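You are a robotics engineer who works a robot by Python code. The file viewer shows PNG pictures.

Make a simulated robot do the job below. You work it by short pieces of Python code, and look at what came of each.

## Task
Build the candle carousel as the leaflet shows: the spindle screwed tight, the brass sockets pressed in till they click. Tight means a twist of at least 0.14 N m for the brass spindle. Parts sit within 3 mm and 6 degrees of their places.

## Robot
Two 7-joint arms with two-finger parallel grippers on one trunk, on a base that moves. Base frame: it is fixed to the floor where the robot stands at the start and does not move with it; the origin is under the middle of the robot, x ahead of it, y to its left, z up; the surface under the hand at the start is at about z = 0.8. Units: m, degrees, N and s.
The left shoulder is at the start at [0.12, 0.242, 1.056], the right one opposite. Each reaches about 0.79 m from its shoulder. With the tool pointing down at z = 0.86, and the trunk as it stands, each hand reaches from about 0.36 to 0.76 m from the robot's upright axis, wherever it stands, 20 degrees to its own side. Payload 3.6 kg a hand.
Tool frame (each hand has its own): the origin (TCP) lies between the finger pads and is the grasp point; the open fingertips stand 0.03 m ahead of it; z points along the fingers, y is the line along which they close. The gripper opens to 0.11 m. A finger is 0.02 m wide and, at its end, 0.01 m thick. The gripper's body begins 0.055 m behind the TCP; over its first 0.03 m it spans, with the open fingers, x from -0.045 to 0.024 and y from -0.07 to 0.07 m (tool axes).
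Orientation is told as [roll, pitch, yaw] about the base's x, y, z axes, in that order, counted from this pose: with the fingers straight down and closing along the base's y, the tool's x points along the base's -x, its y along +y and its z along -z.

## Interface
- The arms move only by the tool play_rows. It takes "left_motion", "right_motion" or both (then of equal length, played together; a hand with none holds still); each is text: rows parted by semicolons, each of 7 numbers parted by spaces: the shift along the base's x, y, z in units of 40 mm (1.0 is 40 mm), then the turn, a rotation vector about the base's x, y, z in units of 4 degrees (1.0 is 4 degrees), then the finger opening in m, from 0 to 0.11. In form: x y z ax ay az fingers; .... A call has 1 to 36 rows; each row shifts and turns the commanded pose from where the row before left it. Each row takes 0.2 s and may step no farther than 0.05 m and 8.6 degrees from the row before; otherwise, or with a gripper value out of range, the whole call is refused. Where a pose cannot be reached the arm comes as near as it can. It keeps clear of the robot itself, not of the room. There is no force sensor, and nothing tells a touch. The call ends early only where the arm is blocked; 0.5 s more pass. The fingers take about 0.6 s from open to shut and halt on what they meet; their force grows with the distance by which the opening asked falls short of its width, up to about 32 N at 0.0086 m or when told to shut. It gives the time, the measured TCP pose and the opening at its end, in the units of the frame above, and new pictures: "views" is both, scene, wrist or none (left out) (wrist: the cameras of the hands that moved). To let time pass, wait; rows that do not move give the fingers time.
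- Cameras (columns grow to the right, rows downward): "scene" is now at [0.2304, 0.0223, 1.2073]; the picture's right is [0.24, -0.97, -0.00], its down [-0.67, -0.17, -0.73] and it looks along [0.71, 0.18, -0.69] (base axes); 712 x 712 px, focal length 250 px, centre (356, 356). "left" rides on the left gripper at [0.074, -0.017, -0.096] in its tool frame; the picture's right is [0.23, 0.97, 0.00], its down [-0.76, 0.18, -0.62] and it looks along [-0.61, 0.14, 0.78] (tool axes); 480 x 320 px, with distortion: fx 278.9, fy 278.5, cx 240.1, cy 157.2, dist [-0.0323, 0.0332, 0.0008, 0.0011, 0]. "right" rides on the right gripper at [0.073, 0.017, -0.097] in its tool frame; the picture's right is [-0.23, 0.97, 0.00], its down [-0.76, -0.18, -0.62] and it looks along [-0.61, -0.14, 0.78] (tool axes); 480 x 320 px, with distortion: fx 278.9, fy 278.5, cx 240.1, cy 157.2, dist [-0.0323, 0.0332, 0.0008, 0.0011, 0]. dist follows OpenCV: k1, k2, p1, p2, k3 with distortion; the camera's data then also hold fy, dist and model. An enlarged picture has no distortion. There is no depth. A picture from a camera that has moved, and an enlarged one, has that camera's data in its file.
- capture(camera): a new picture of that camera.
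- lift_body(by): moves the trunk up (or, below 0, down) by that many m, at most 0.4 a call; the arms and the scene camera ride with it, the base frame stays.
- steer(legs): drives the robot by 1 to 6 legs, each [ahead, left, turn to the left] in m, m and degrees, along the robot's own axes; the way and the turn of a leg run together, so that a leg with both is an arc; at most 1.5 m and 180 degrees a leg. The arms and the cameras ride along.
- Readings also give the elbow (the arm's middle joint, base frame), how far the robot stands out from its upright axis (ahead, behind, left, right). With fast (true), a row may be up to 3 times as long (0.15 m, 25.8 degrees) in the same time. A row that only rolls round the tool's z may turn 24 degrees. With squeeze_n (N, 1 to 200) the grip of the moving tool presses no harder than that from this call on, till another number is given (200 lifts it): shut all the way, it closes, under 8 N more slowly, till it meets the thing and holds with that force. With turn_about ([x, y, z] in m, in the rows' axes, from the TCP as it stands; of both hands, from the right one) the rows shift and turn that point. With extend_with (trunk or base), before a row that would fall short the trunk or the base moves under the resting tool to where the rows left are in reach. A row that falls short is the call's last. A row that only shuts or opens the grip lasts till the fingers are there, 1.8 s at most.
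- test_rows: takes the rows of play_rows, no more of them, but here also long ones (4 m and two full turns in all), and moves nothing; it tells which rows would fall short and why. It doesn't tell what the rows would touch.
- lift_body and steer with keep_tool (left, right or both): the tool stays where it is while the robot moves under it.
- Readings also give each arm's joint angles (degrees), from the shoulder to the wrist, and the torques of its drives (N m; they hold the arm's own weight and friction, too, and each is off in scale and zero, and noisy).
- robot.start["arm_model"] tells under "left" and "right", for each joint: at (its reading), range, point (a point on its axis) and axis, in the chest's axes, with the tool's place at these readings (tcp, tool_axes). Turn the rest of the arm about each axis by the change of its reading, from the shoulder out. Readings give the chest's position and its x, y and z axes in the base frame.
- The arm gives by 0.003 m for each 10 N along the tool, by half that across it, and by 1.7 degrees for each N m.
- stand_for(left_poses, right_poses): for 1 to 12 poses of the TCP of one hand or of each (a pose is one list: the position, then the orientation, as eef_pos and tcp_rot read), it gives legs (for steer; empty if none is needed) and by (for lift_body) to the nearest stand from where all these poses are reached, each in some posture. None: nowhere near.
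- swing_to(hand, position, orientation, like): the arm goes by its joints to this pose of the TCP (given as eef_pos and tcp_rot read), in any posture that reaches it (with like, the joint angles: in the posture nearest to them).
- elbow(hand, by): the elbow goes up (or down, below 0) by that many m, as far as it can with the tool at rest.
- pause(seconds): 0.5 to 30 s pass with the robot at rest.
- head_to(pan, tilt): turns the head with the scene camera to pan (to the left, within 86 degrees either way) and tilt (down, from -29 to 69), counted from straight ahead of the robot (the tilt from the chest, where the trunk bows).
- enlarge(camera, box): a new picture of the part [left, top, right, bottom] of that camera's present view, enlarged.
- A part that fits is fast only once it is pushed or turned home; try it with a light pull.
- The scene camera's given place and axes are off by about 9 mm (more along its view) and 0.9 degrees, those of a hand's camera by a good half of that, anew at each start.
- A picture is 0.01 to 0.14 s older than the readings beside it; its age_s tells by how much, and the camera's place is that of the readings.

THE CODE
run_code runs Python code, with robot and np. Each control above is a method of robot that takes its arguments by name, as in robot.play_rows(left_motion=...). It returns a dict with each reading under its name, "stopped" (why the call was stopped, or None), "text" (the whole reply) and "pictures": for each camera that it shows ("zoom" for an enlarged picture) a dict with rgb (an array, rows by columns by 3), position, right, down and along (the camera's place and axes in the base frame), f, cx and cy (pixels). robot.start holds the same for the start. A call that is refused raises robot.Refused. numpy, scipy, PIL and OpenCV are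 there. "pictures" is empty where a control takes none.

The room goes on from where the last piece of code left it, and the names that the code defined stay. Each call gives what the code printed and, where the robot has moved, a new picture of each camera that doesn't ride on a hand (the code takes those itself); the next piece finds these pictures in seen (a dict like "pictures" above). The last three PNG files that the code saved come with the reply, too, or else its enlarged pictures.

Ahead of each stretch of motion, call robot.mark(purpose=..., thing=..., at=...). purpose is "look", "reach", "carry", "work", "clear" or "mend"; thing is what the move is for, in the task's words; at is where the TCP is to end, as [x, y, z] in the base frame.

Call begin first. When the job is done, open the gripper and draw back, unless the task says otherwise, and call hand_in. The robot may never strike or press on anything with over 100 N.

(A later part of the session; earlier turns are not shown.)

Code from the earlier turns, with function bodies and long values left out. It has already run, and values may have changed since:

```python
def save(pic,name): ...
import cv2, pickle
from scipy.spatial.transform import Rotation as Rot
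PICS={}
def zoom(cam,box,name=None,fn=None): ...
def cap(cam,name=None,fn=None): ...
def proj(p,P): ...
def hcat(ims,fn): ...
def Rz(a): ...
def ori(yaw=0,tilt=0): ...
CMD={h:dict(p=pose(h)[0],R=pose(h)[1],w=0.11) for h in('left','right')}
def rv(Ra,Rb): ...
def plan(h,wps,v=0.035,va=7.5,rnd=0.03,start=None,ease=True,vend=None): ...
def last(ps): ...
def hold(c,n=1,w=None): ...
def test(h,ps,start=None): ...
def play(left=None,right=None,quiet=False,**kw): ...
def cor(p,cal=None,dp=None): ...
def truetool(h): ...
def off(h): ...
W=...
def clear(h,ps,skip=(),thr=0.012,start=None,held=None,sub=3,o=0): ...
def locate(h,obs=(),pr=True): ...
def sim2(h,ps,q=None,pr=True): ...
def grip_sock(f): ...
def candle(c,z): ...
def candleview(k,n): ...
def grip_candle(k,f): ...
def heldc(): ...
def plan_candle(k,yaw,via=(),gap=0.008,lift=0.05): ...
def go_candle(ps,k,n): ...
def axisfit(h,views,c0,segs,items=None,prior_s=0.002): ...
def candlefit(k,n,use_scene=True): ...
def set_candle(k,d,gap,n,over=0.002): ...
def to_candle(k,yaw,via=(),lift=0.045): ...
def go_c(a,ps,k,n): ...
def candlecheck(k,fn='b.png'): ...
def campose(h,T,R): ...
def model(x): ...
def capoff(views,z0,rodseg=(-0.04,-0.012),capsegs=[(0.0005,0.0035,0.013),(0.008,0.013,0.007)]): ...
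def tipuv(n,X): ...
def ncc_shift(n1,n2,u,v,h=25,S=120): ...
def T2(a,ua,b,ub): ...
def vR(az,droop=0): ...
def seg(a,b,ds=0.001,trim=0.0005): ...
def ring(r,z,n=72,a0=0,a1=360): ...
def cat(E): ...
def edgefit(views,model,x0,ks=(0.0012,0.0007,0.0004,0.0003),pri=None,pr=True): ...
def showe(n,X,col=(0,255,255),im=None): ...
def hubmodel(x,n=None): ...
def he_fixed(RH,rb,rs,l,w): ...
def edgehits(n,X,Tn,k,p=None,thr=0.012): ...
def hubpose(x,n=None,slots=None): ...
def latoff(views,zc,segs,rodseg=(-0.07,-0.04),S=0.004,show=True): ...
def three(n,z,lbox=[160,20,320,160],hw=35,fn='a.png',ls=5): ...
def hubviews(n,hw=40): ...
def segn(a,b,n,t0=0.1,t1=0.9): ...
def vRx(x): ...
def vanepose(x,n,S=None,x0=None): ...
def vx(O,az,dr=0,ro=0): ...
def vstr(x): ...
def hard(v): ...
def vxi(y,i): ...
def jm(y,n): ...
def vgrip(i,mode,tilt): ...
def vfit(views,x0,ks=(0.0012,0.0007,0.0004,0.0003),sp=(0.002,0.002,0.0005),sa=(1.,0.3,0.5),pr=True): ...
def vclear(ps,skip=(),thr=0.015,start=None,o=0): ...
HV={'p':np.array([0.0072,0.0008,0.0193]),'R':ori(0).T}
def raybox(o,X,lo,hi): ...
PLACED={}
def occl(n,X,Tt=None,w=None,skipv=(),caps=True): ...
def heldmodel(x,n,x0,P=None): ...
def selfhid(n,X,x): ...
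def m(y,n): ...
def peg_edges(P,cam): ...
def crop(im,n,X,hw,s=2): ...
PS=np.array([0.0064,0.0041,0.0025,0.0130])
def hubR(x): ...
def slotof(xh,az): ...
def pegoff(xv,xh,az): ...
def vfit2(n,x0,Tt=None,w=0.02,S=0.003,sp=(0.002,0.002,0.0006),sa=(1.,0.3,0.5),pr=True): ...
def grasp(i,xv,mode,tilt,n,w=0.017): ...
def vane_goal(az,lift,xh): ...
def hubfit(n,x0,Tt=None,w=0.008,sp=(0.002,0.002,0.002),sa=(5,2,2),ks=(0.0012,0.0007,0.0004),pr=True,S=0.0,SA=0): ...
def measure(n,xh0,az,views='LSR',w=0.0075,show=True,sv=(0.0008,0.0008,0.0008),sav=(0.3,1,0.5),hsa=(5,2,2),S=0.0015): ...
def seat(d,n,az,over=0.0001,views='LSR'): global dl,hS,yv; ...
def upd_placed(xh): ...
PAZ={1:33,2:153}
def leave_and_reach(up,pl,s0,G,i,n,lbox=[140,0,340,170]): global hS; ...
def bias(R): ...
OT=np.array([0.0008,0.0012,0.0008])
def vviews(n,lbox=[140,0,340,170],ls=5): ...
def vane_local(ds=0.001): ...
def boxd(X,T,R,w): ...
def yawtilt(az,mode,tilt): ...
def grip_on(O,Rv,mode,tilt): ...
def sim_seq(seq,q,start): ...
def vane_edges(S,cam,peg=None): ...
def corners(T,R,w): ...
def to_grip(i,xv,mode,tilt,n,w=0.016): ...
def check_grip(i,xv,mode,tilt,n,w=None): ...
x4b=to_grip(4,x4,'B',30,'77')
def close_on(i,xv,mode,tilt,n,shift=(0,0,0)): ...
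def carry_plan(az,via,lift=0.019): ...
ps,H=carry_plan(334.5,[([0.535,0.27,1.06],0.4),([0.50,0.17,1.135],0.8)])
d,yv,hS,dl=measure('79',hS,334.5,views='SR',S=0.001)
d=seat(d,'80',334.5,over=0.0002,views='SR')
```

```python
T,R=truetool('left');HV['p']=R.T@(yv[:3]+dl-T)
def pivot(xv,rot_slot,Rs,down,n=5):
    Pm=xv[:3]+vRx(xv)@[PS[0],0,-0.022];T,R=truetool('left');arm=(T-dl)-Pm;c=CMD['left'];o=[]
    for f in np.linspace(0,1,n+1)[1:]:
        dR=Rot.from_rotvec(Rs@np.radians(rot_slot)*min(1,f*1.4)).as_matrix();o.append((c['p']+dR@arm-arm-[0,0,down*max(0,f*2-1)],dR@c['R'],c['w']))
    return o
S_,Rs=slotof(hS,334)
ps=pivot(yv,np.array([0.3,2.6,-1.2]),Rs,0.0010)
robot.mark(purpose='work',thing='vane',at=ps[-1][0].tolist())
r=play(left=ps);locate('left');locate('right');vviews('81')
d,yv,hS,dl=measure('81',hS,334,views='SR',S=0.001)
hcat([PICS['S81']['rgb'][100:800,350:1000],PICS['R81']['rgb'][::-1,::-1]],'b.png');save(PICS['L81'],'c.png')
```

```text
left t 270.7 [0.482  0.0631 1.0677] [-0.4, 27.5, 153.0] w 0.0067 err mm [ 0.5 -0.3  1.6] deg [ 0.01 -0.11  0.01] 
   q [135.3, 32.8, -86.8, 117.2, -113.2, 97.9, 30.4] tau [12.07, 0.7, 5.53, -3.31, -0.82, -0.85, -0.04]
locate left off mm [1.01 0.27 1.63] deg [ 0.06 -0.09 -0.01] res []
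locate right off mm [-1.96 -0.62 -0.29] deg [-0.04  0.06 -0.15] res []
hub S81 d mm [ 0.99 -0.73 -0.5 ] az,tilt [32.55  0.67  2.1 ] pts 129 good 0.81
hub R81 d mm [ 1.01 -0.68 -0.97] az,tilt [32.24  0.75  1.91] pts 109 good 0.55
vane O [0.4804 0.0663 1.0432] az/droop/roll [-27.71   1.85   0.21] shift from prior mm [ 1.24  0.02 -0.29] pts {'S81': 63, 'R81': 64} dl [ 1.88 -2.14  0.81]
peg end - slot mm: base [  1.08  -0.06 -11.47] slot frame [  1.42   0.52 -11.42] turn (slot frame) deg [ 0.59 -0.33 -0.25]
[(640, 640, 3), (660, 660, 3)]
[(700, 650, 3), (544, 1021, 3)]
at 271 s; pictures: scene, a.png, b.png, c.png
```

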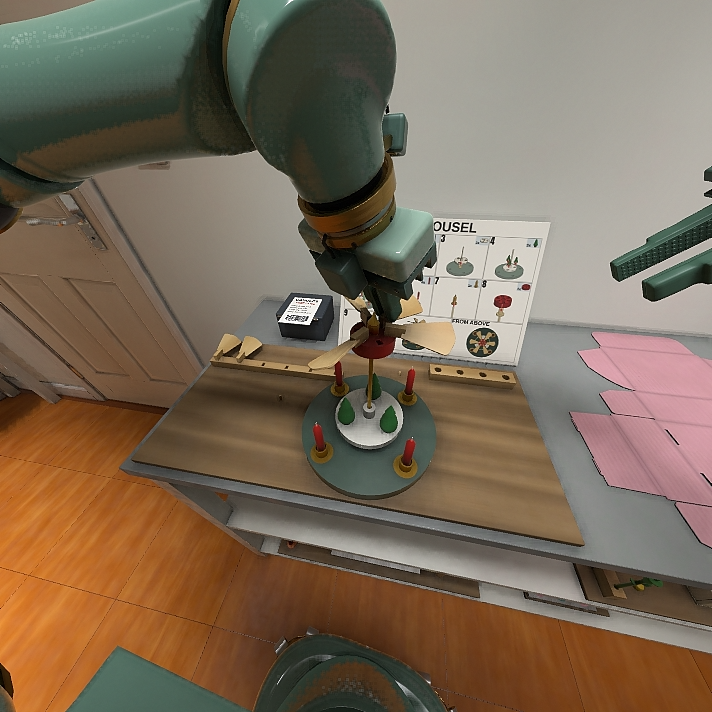

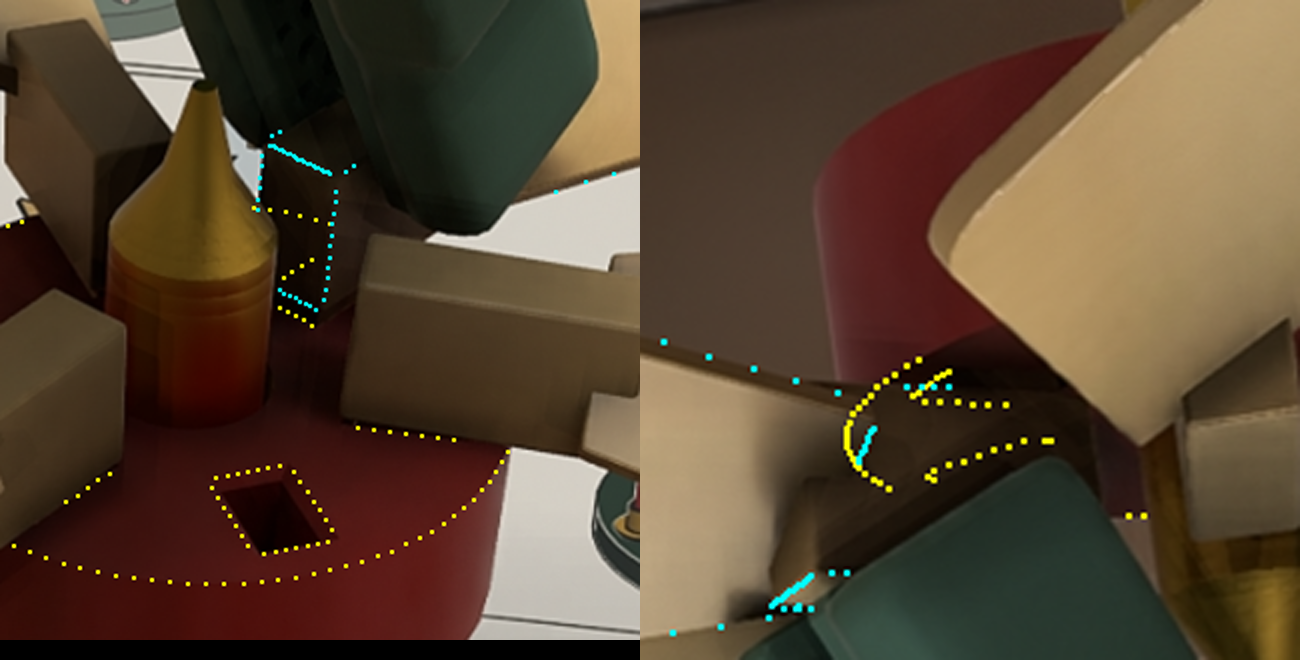

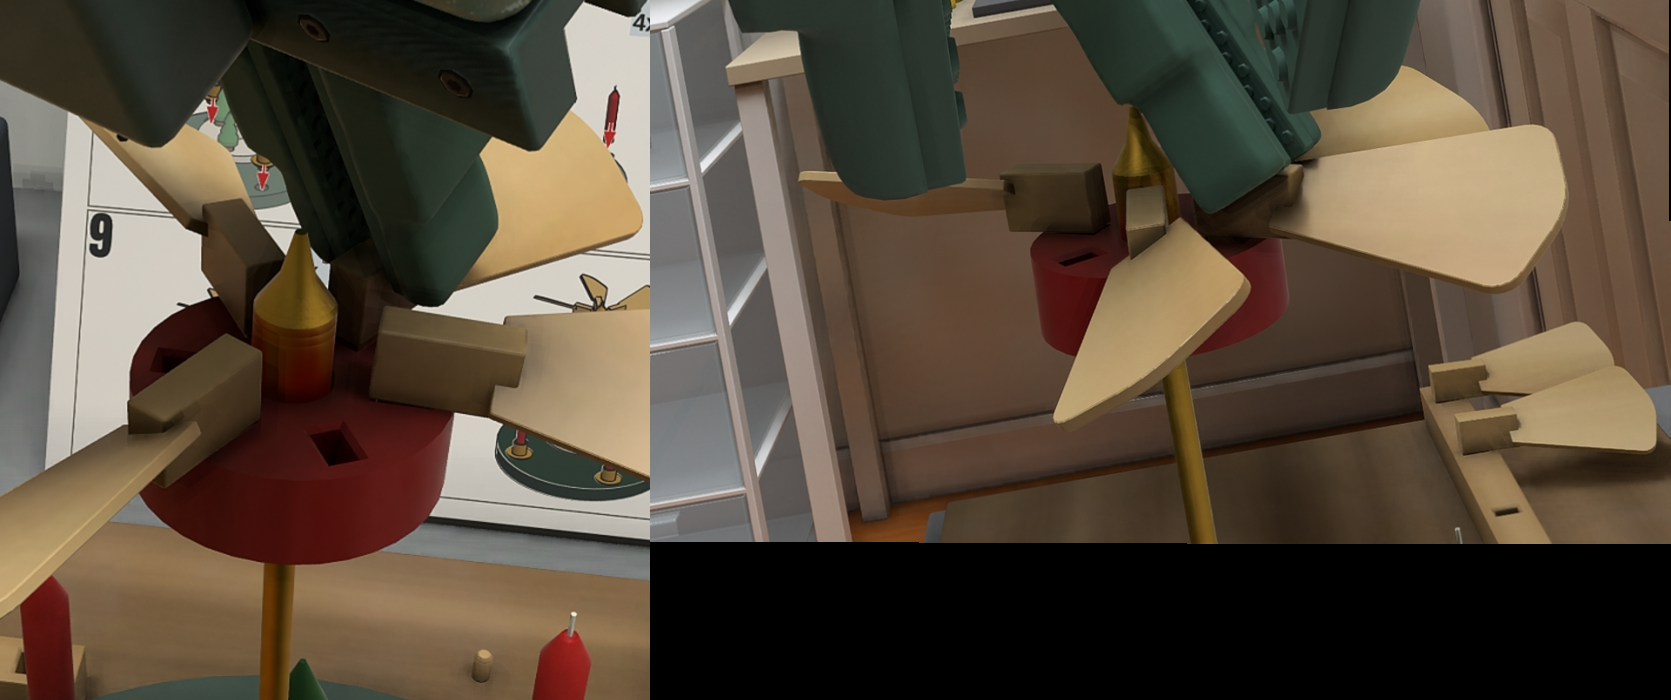

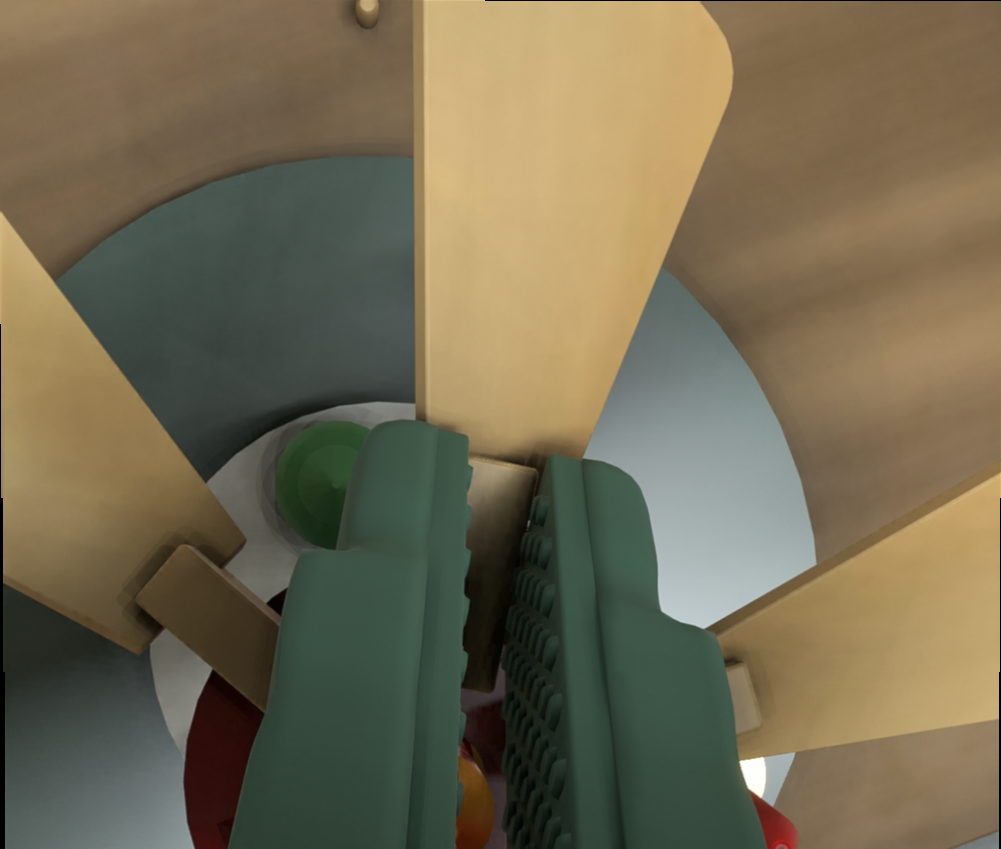

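```python
S_,Rs=slotof(hS,334);c=CMD['left']
p1=c['p']-Rs[:,0]*0.0009+Rs[:,1]*0.0002-[0,0,0.0011]
ps=plan('left',[(p1,None,None)],v=0.001)
robot.mark(purpose='work',thing='vane',at=p1.tolist())
r=play(left=ps);locate('left');locate('right');vviews('82')
d,yv,hS,dl=measure('82',hS,334,views='SR',S=0.001)
def bright(im,g=0.55): return (255*(im/255.)**g).astype(np.uint8)
u,v=proj(cor(cap('scene')),S_+[0,0,0.006]);a=zoom('scene',[u-14,v-16,u+14,v+12]);u,v=proj(cor(cap('right')),S_+[0,0,0.006]);b=zoom('right',[u-24,v-16,u+24,v+16])
hcat([bright(a['rgb']),bright(cv2.resize(b['rgb'][::-1,::-1],None,fx=2,fy=2))],'b.png')
```

```text
left t 271.4 [0.4803 0.0635 1.0656] [-0.4, 27.6, 152.8] w 0.0067 err mm [-0.5 -0.5  0.5] deg [-0.03 -0.19 -0.19] 
   q [135.2, 32.9, -86.7, 117.7, -113.4, 97.8, 30.9] tau [12.59, 0.58, 5.69, -2.76, -0.27, -0.41, -0.04]
locate left off mm [ 0.88 -0.77  0.58] deg [-0.01 -0.16 -0.11] res []
locate right off mm [-1.74 -0.83 -0.54] deg [-0.04  0.11 -0.12] res []
hub S82 d mm [ 0.61 -0.96 -0.62] az,tilt [31.71  1.    2.51] pts 125 good 0.78
hub R82 d mm [ 0.18 -0.87 -0.96] az,tilt [31.68  1.08  1.93] pts 94 good 0.6
vane O [0.4796 0.0658 1.0413] az/droop/roll [-27.35   1.77   0.37] shift from prior mm [ 1.24 -0.03 -0.11] pts {'S82': 53, 'R82': 60} dl [ 1.88 -2.14  0.81]
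peg end - slot mm: base [  0.87  -0.03 -13.12] slot frame [  1.39   0.46 -13.06] turn (slot frame) deg [ 0.65 -0.91  0.96]
[(640, 640, 3), (660, 660, 3)]
[(712, 712, 3), (640, 960, 3)]
at 271 s; pictures: scene, a.png, b.png
```

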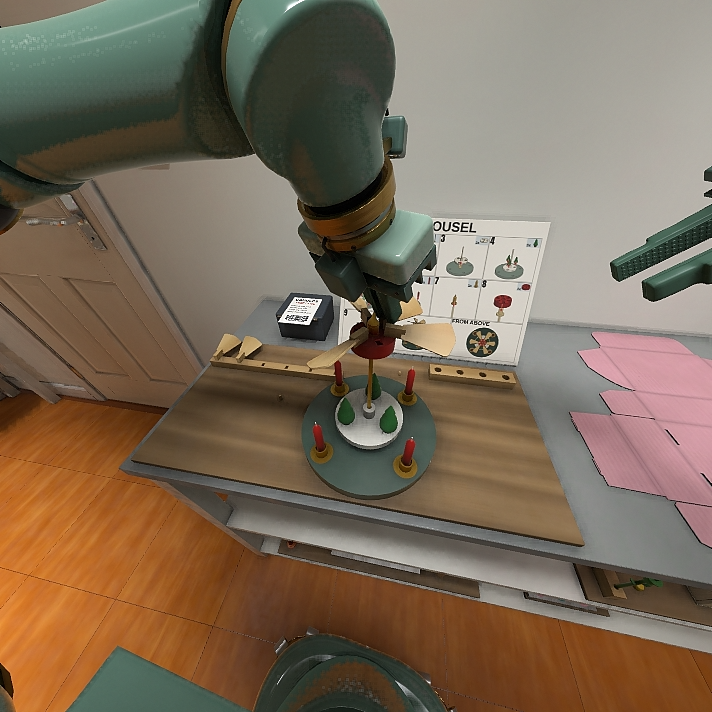

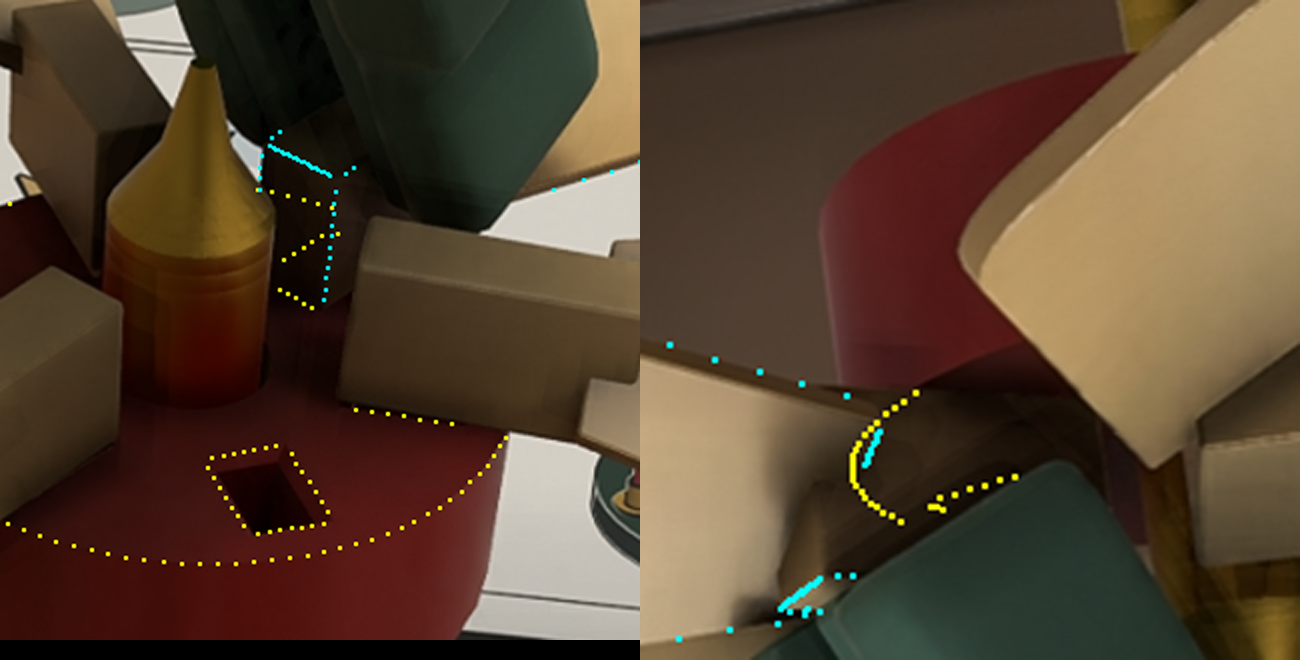

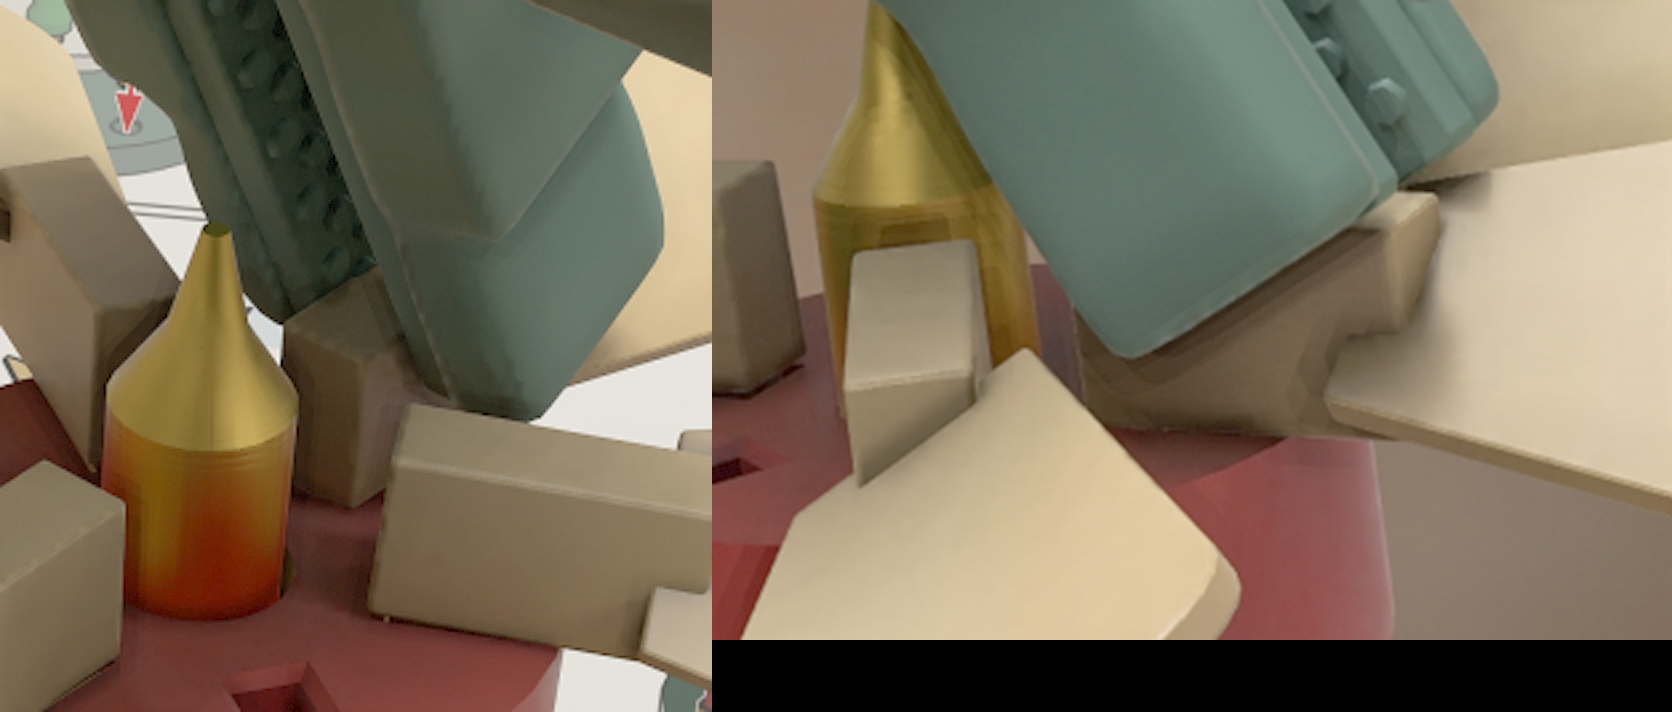

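```python
PAZ[4]=332;PLACED[4]=yv.copy();upd_placed(hS)
cL=CMD['left'];s0=dict(p=cL['p'],R=cL['R'],w=0.0115)
up=plan('left',[(cL['p']+[0,0,0.036],None,None)],start=s0,v=0.018)
Tg,Rg=vgrip(5,'B',30);G=Tg-np.array([-0.0002,0.0015,0.0012])
mid=Rot.from_rotvec(0.7*rv(cL['R'],Rg)).as_matrix()@cL['R']
pl=plan('left',[(np.r_[0.515,0.27,1.10],mid,0.02),(G+[0,0,0.09],Rg,None),(G+[0,0,0.016],None,None)],start=last(up),rnd=0.04,v=0.035,va=8)
clear('left',up+pl,start=s0,thr=0.03,o=OT*0.5);sim2('left',up+pl);tx=test('left',hold(s0)+up+pl);print(tx)
if 'every row' in tx:
    hS[4:]*=0.5
    x5=leave_and_reach(up,pl,s0,G,5,'83')
```

```text
clearance left 19 rows: {'rod-tip': (np.float64(19.9), 0), 'rod-fing': (np.float64(28.0), 0), 'cap-tip': (np.float64(11.0), 0), 'cap-fing': (np.float64(9.9), 0), 'hub-tip': (np.float64(7.9), 0), 'hub-fing': (np.float64(29.5), 0), 'p1-tip': (np.float64(3.0), 0), 'p1-fing': (np.float64(16.6), 0), 'p2-tip': (np.float64(26.4), 0), 'p2-fing': (np.float64(25.8), 0), 'p3-tip': (np.float64(3.5), 0), 'p3-fing': (np.float64(16.4), 0), 'p4-tip': (np.float64(1.5), 0), 'p4-fing': (np.float64(17.4), 0), 'v5-tip': (np.float64(10.3), 18), 'rack-tip': (np.float64(24.0), 18)}
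pred q [ 120.   76. -107.  117. -132.   78.   29.] min margin 26 elbow [0.22 0.54 1.07] arm clearance {}
every row is in reach
left t 276.4 [0.5456 0.3812 0.8823] [0.2, 28.1, -175.3] w 0.02 err mm [-0.3  0.9 -0.5] deg [-0.17 -0.11 -0.19] 
   q [122.6, 76.5, -109.1, 117.9, -131.8, 78.2, 28.7] tau [10.08, -2.0, 6.77, -0.13, -0.39, -0.57, -0.03]
locate left off mm [-0.03  0.69 -0.2 ] deg [-0.14 -0.12 -0.08] res []
locate right off mm [-1.75 -0.67 -0.23] deg [-0.04  0.07 -0.15] res []
hub S83 d mm [ 0.49 -0.89 -0.49] az,tilt [31.64  0.97  2.24] pts 97 good 0.88
L83 O [0.5466 0.3815 0.8455] az/droop/roll [ 4.66  1.41 -0.5 ] shift [1.98 0.51 1.69] peak 2.78
at 276 s; pictures: scene, a.png, b.png, c.png
```

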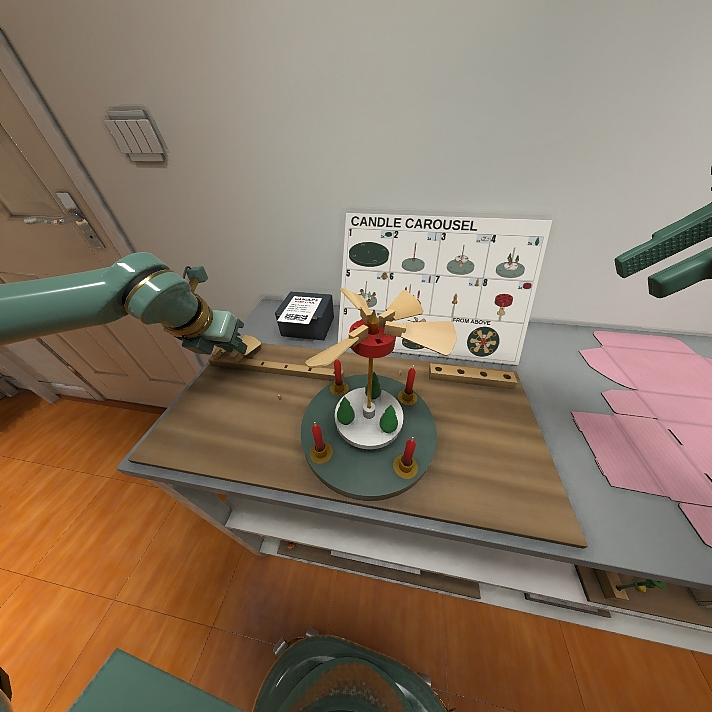

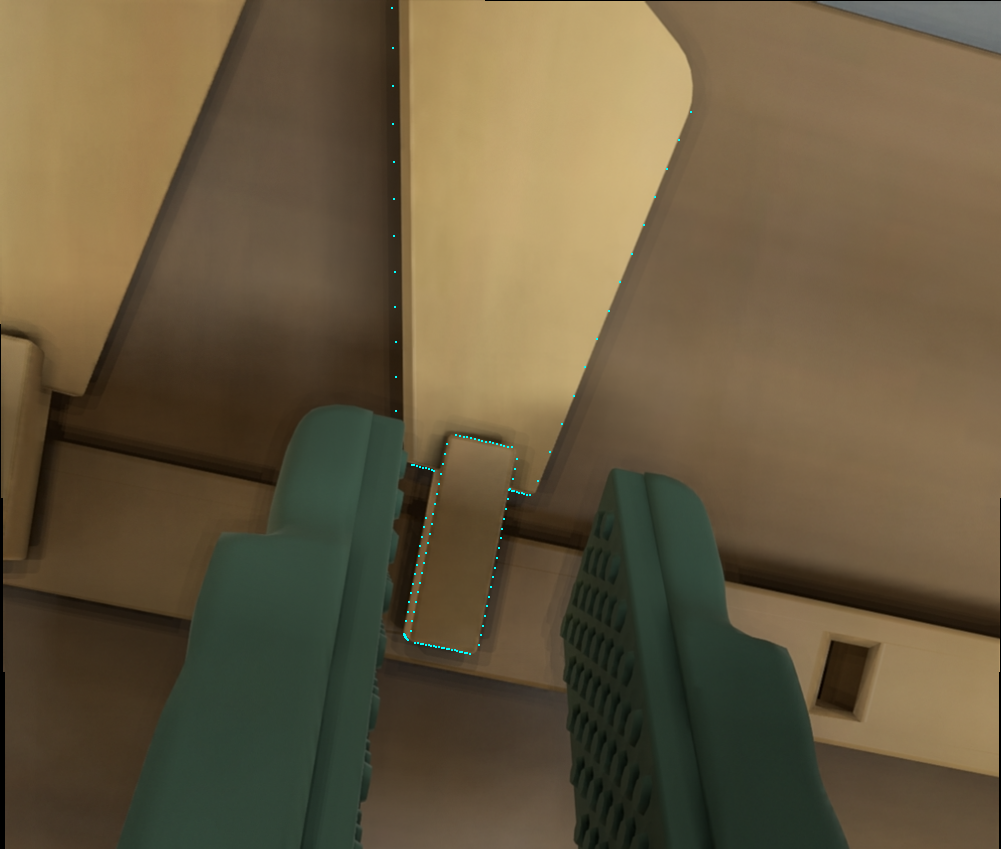

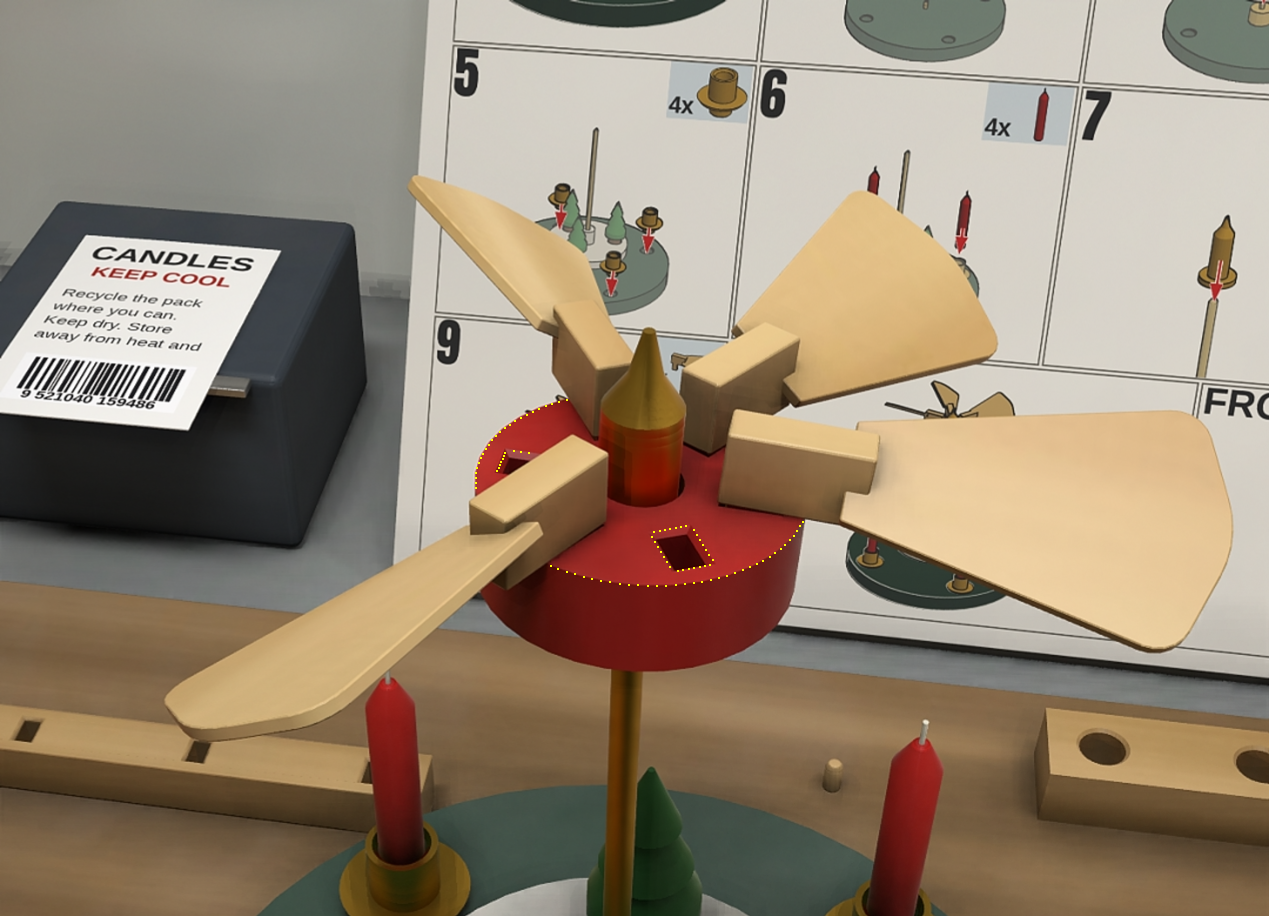

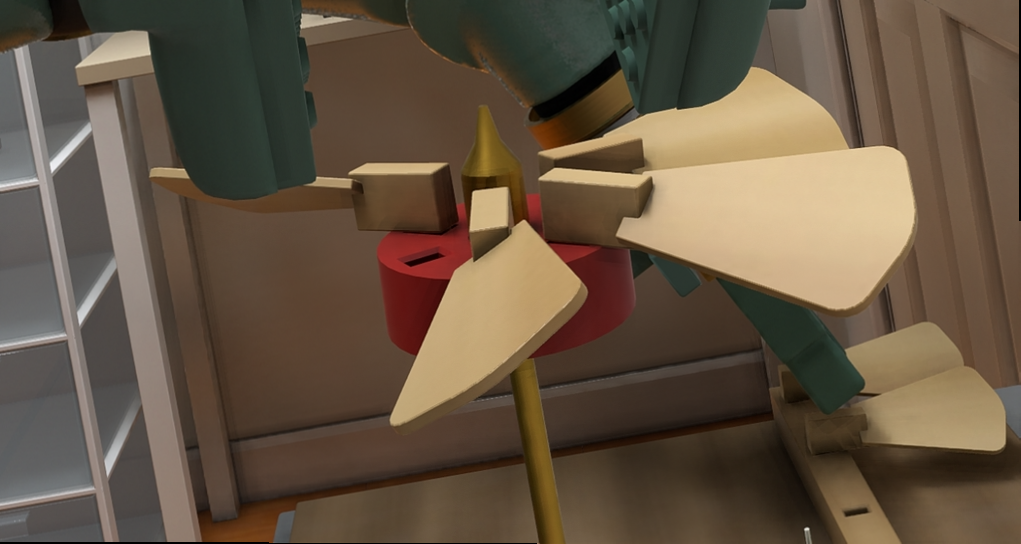

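```python
BT=0.0018
x5,e=vfit2('L83',vx(np.r_[x5[:2],0.8440],4.8,1.8),truetool('left'),S=0.001,sp=(0.002,0.002,0.0003))
X0C=0.0198
x5b=to_grip(5,x5,'B',30,'84')
```

```text
L83 O [0.5467 0.3814 0.8445] az/droop/roll [ 4.4   1.51 -0.06] shift [ 0.06 -0.08  0.52] peak 1.78
move [  1.9848   1.2491 -13.8854] [ 0.1556 -0.0803  0.0759]
left t 277.7 [0.5488 0.3817 0.8689] [0.1, 27.9, -175.3] w 0.0158 err mm [0.9 0.1 0. ] deg [-0.11  0.29 -0.15] 
   q [120.5, 76.0, -109.4, 116.9, -132.4, 75.8, 29.9] tau [10.9, -2.3, 6.85, -0.31, -0.28, -0.44, -0.06]
locate left off mm [ 1.17  0.41 -0.53] deg [-0.13  0.25 -0.16] res []
L84 O [0.5467 0.3815 0.8452] az/droop/roll [ 4.31  1.38 -0.01] shift [0.02 0.11 0.66] peak 2.6
pad corners in vane frame mm {'11': array([25.2, -8.5,  2.1]), '1-1': array([ 7.8, -8.5, -7.8]), '-11': array([25.2,  7.3,  2.1]), '-1-1': array([ 7.9,  7.3, -7.8])}
[(712, 712, 3), (1025, 964, 3)]
at 278 s; pictures: scene, a.png, b.png
```

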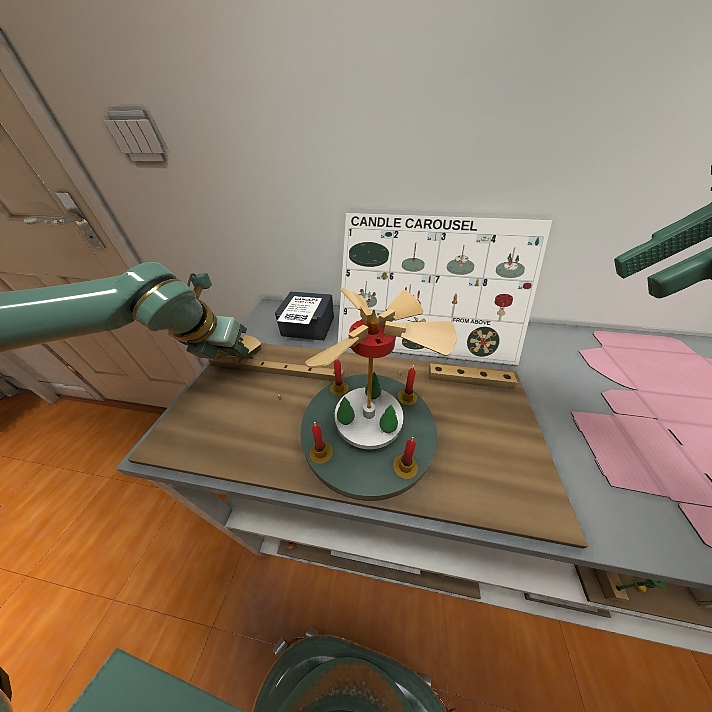

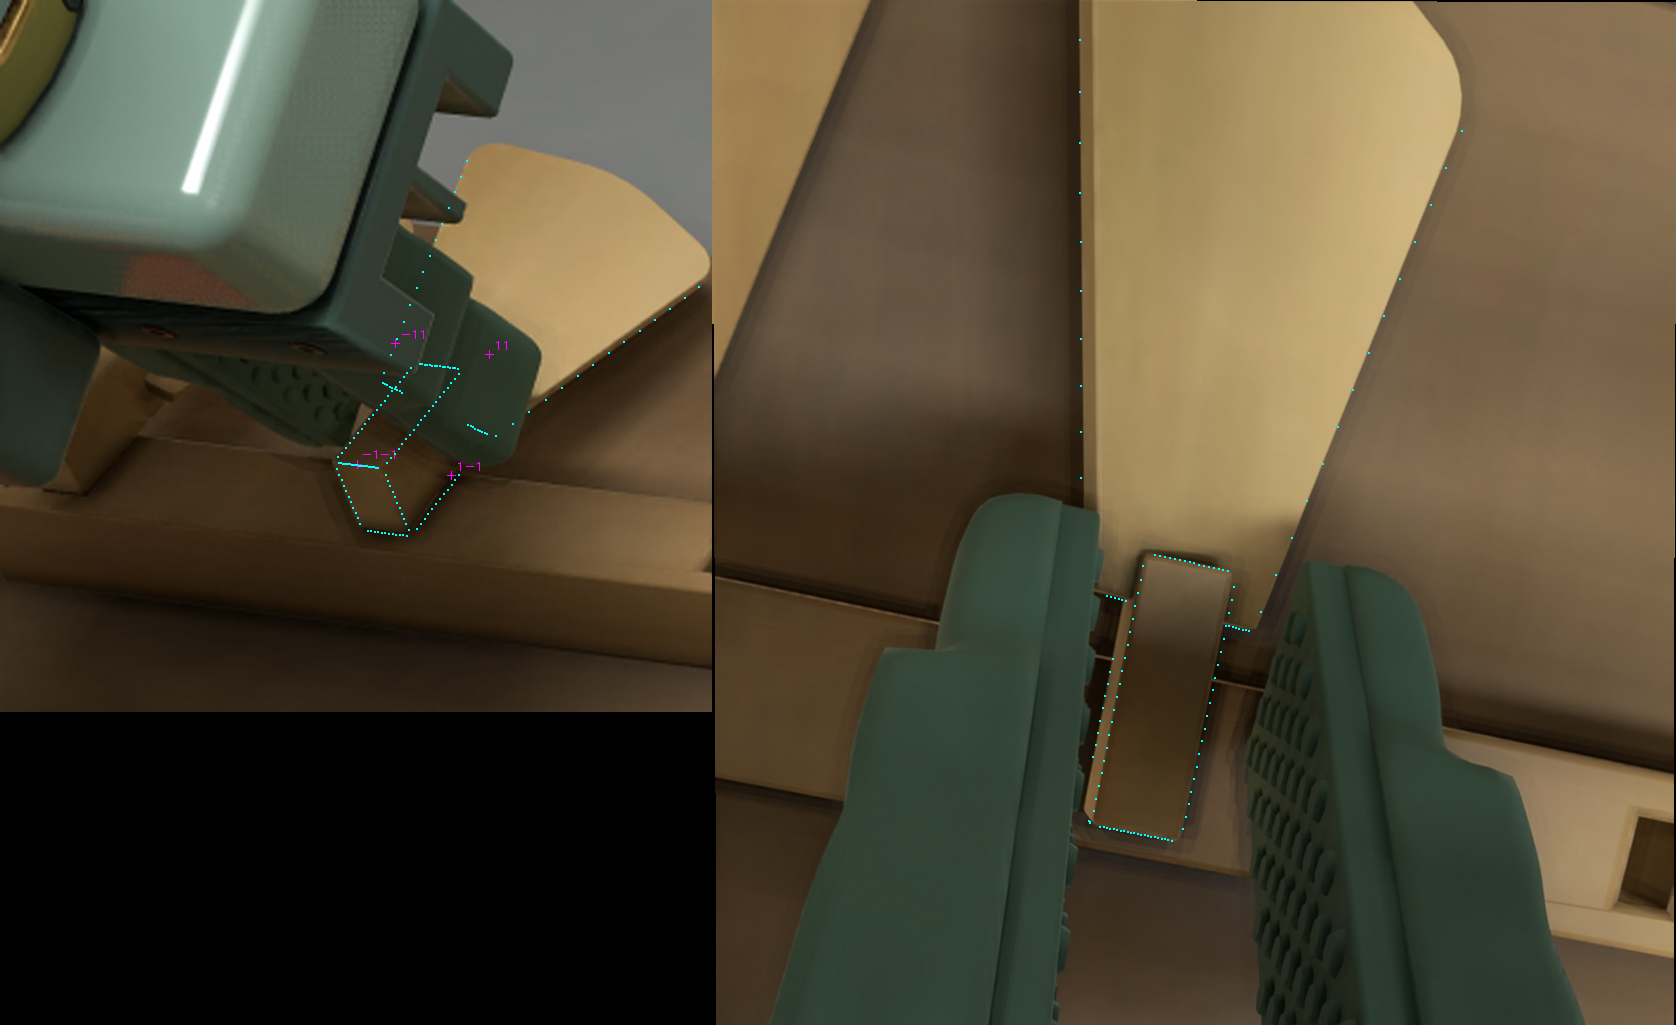

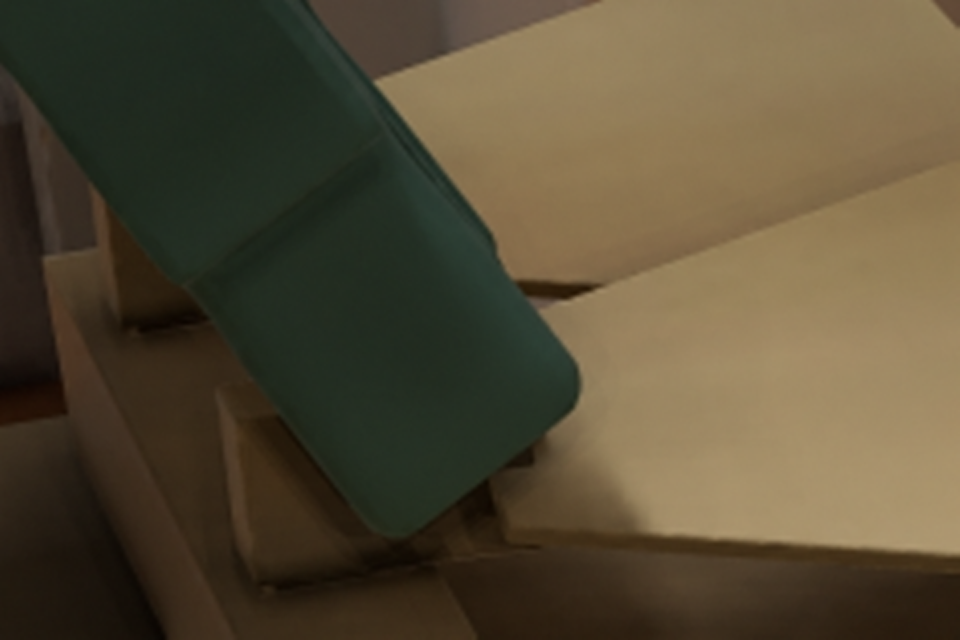

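```python
x5b[2]=0.8442
x5c=close_on(5,x5b,'B',30,'85',(-0.0002,0.0010,0));HV['p'][1]=0.0013
def vane_goal(az,lift,xh,droop=0.8):
    S_,Rs=slotof(xh,az);a=np.degrees(np.arctan2(Rs[1,0],Rs[0,0]));tv=np.degrees(Rz(a).T@np.r_[xh[4:6]/0.02,0])
    Rv=Rz(a)@Rot.from_rotvec(np.radians([0.6*tv[0],0.5*tv[1]+droop,0])).as_matrix();O=S_+Rv@[-PS[0],0,0.0139]+[0,0,lift];R=Rv@HV['R'].T
    print('hub tilt in slot frame',tv.round(2));return O-R@HV['p'],R
OT=np.array([0.0008,0.0018,0.0005])
ps,H=carry_plan(211.6,[([0.525,0.30,1.04],0.35),([0.485,0.17,1.135],0.8)])
```

```text
left t 278.8 [0.5474 0.3832 0.8699] [0.2, 27.9, -175.3] w 0.0071 err mm [-0.2  0.6  1. ] deg [-0.2   0.28 -0.19] 
   q [120.5, 76.2, -109.3, 116.9, -132.2, 75.8, 29.6] tau [10.45, -2.15, 6.97, -0.91, -0.51, -0.45, -0.11]
locate left off mm [ 0.5  0.4 -0. ] deg [-0.21  0.25 -0.13] res []
L85 O [0.5463 0.3811 0.8443] az/droop/roll [4.44 1.4  0.54] shift [-0.39 -0.44  0.14] peak 2.6
pad corners in vane frame mm {'11': array([24.7, -2.9,  3.5]), '1-1': array([ 7.3, -2.9, -6.4]), '-11': array([24.7,  4.6,  3.5]), '-1-1': array([ 7.4,  4.6, -6.4])}
[(712, 712, 3), (1025, 964, 3)]
root origin in tool [-13.1946   1.6868  20.7721]
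hub tilt in slot frame [-2.  -1.4  0. ]
clearance left 27 rows: {'rack-tip': (np.float64(11.0), 0), 'cap-tip': (np.float64(16.3), 26), 'p2-tip': (np.float64(14.2), 26), 'p3-tip': (np.float64(14.3), 26), 'cap-fing': (np.float64(21.3), 26)}
held clearance {'rack': (0.7, 0), 'cap': (7.8, 26), 'p2': (7.3, 26), 'p3': (8.2, 26), 'rod': (12.1, 26), 'hub': (3.9, 26), 'p4': (19.2, 26)}
pred q [ 134.   25.  -94.   86.  -76.  120. -122.] min margin 27 elbow [0.38 0.35 1.19] arm clearance {}
every row is in reach
at 279 s; pictures: scene, a.png, b.png
```

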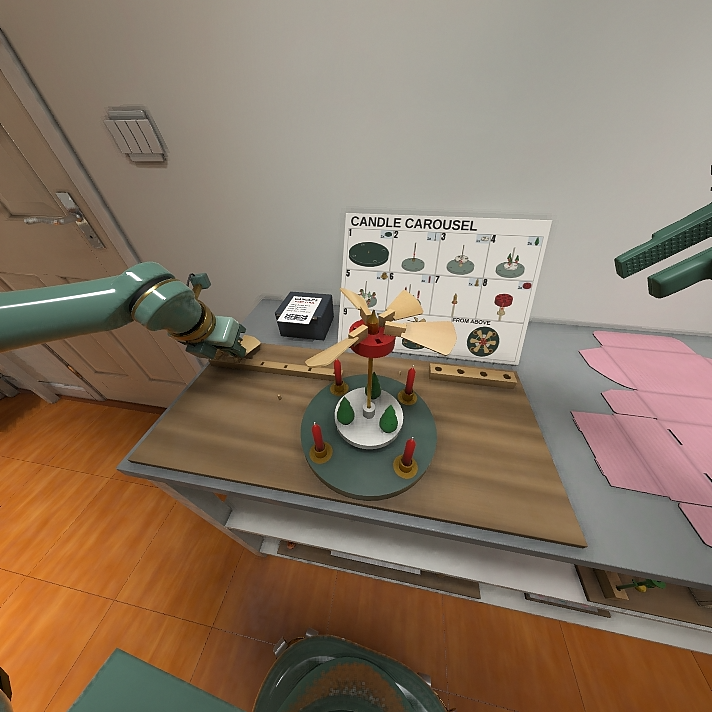

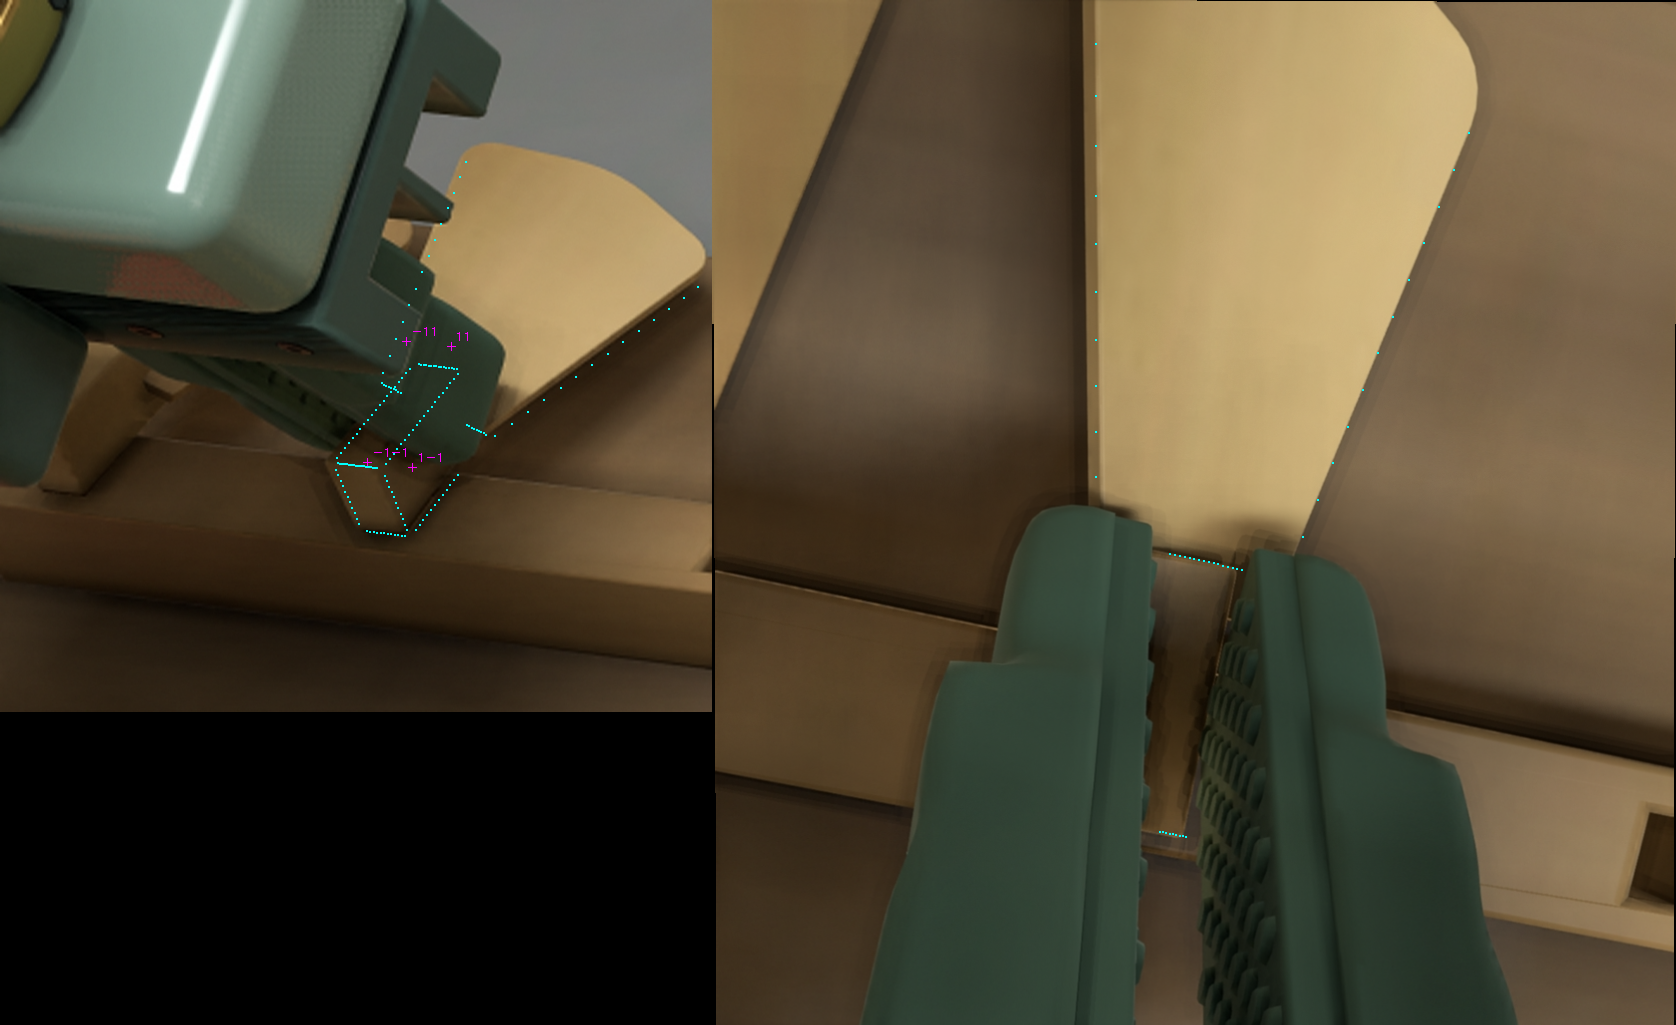

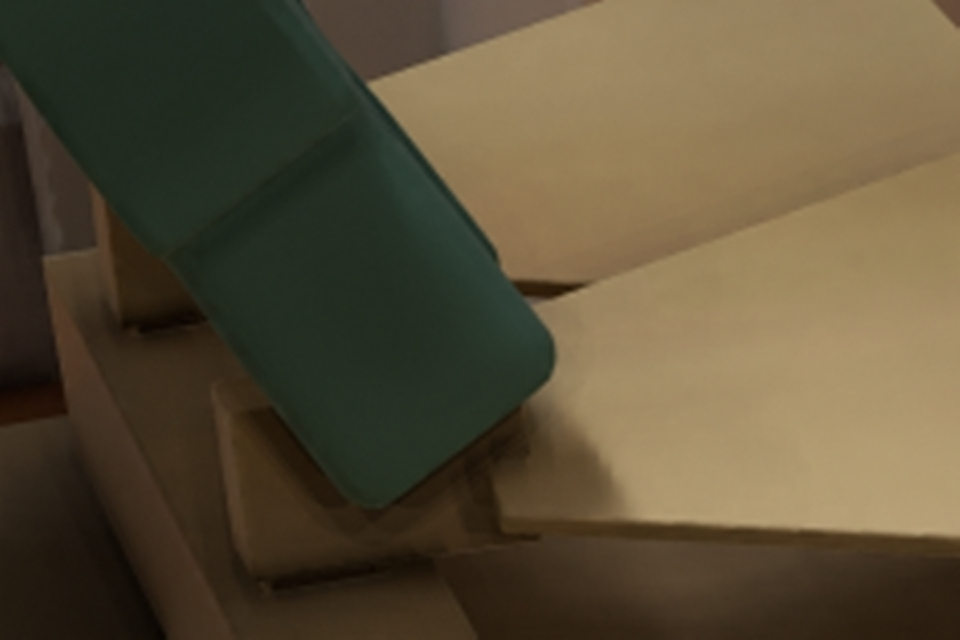

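```python
HV['p'][1]=0.0009
robot.mark(purpose='carry',thing='vane',at=H.tolist())
r=play(left=ps);locate('left');locate('right');vviews('86')
T,R=truetool('left');DL=-bias(R)+np.array([-0.0005,-0.001,0.0005])
d,yv,hS,dl=measure('86',hS,211.6,views='SR',S=0.002)
hcat([bright(PICS['S86']['rgb'][200:900,350:1000],0.7),bright(PICS['R86']['rgb'][::-1,::-1],0.7)],'b.png');save(PICS['L86'],'c.png')
```

```text
left t 284.6 [0.456  0.0607 1.0877] [1.7, 30.0, 32.7] w 0.0071 err mm [ 1.4 -0.3  1.3] deg [0.17 0.24 0.18] 
   q [133.0, 24.6, -92.3, 85.6, -77.7, 121.3, -121.6] tau [15.44, 1.17, 5.85, -2.89, 0.46, 0.16, -0.11]
locate left off mm [ 0.46 -1.06  1.02] deg [0.19 0.2  0.18] res []
locate right off mm [-1.73 -0.82 -0.43] deg [-0.04  0.1  -0.11] res []
hub S86 d mm [ 0.39 -0.89 -0.36] az,tilt [31.84  0.89  2.37] pts 103 good 0.63
hub R86 d mm [ 0.23 -0.96 -1.02] az,tilt [31.19  1.09  2.12] pts 72 good 0.75
vane O [0.457  0.0631 1.0614] az/droop/roll [-147.65    0.78   -2.08] shift from prior mm [ 0.38 -0.4  -0.25] pts {'S86': 129, 'R86': 130} dl [-1.52 -1.66  1.2 ]
peg end - slot mm: base [ 0.68 -1.75  5.53] slot frame [0.49 1.66 5.58] turn (slot frame) deg [-0.08  2.31  0.54]
[(640, 640, 3), (660, 660, 3)]
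[(700, 650, 3), (544, 1021, 3)]
at 285 s; pictures: scene, a.png, b.png, c.png
```

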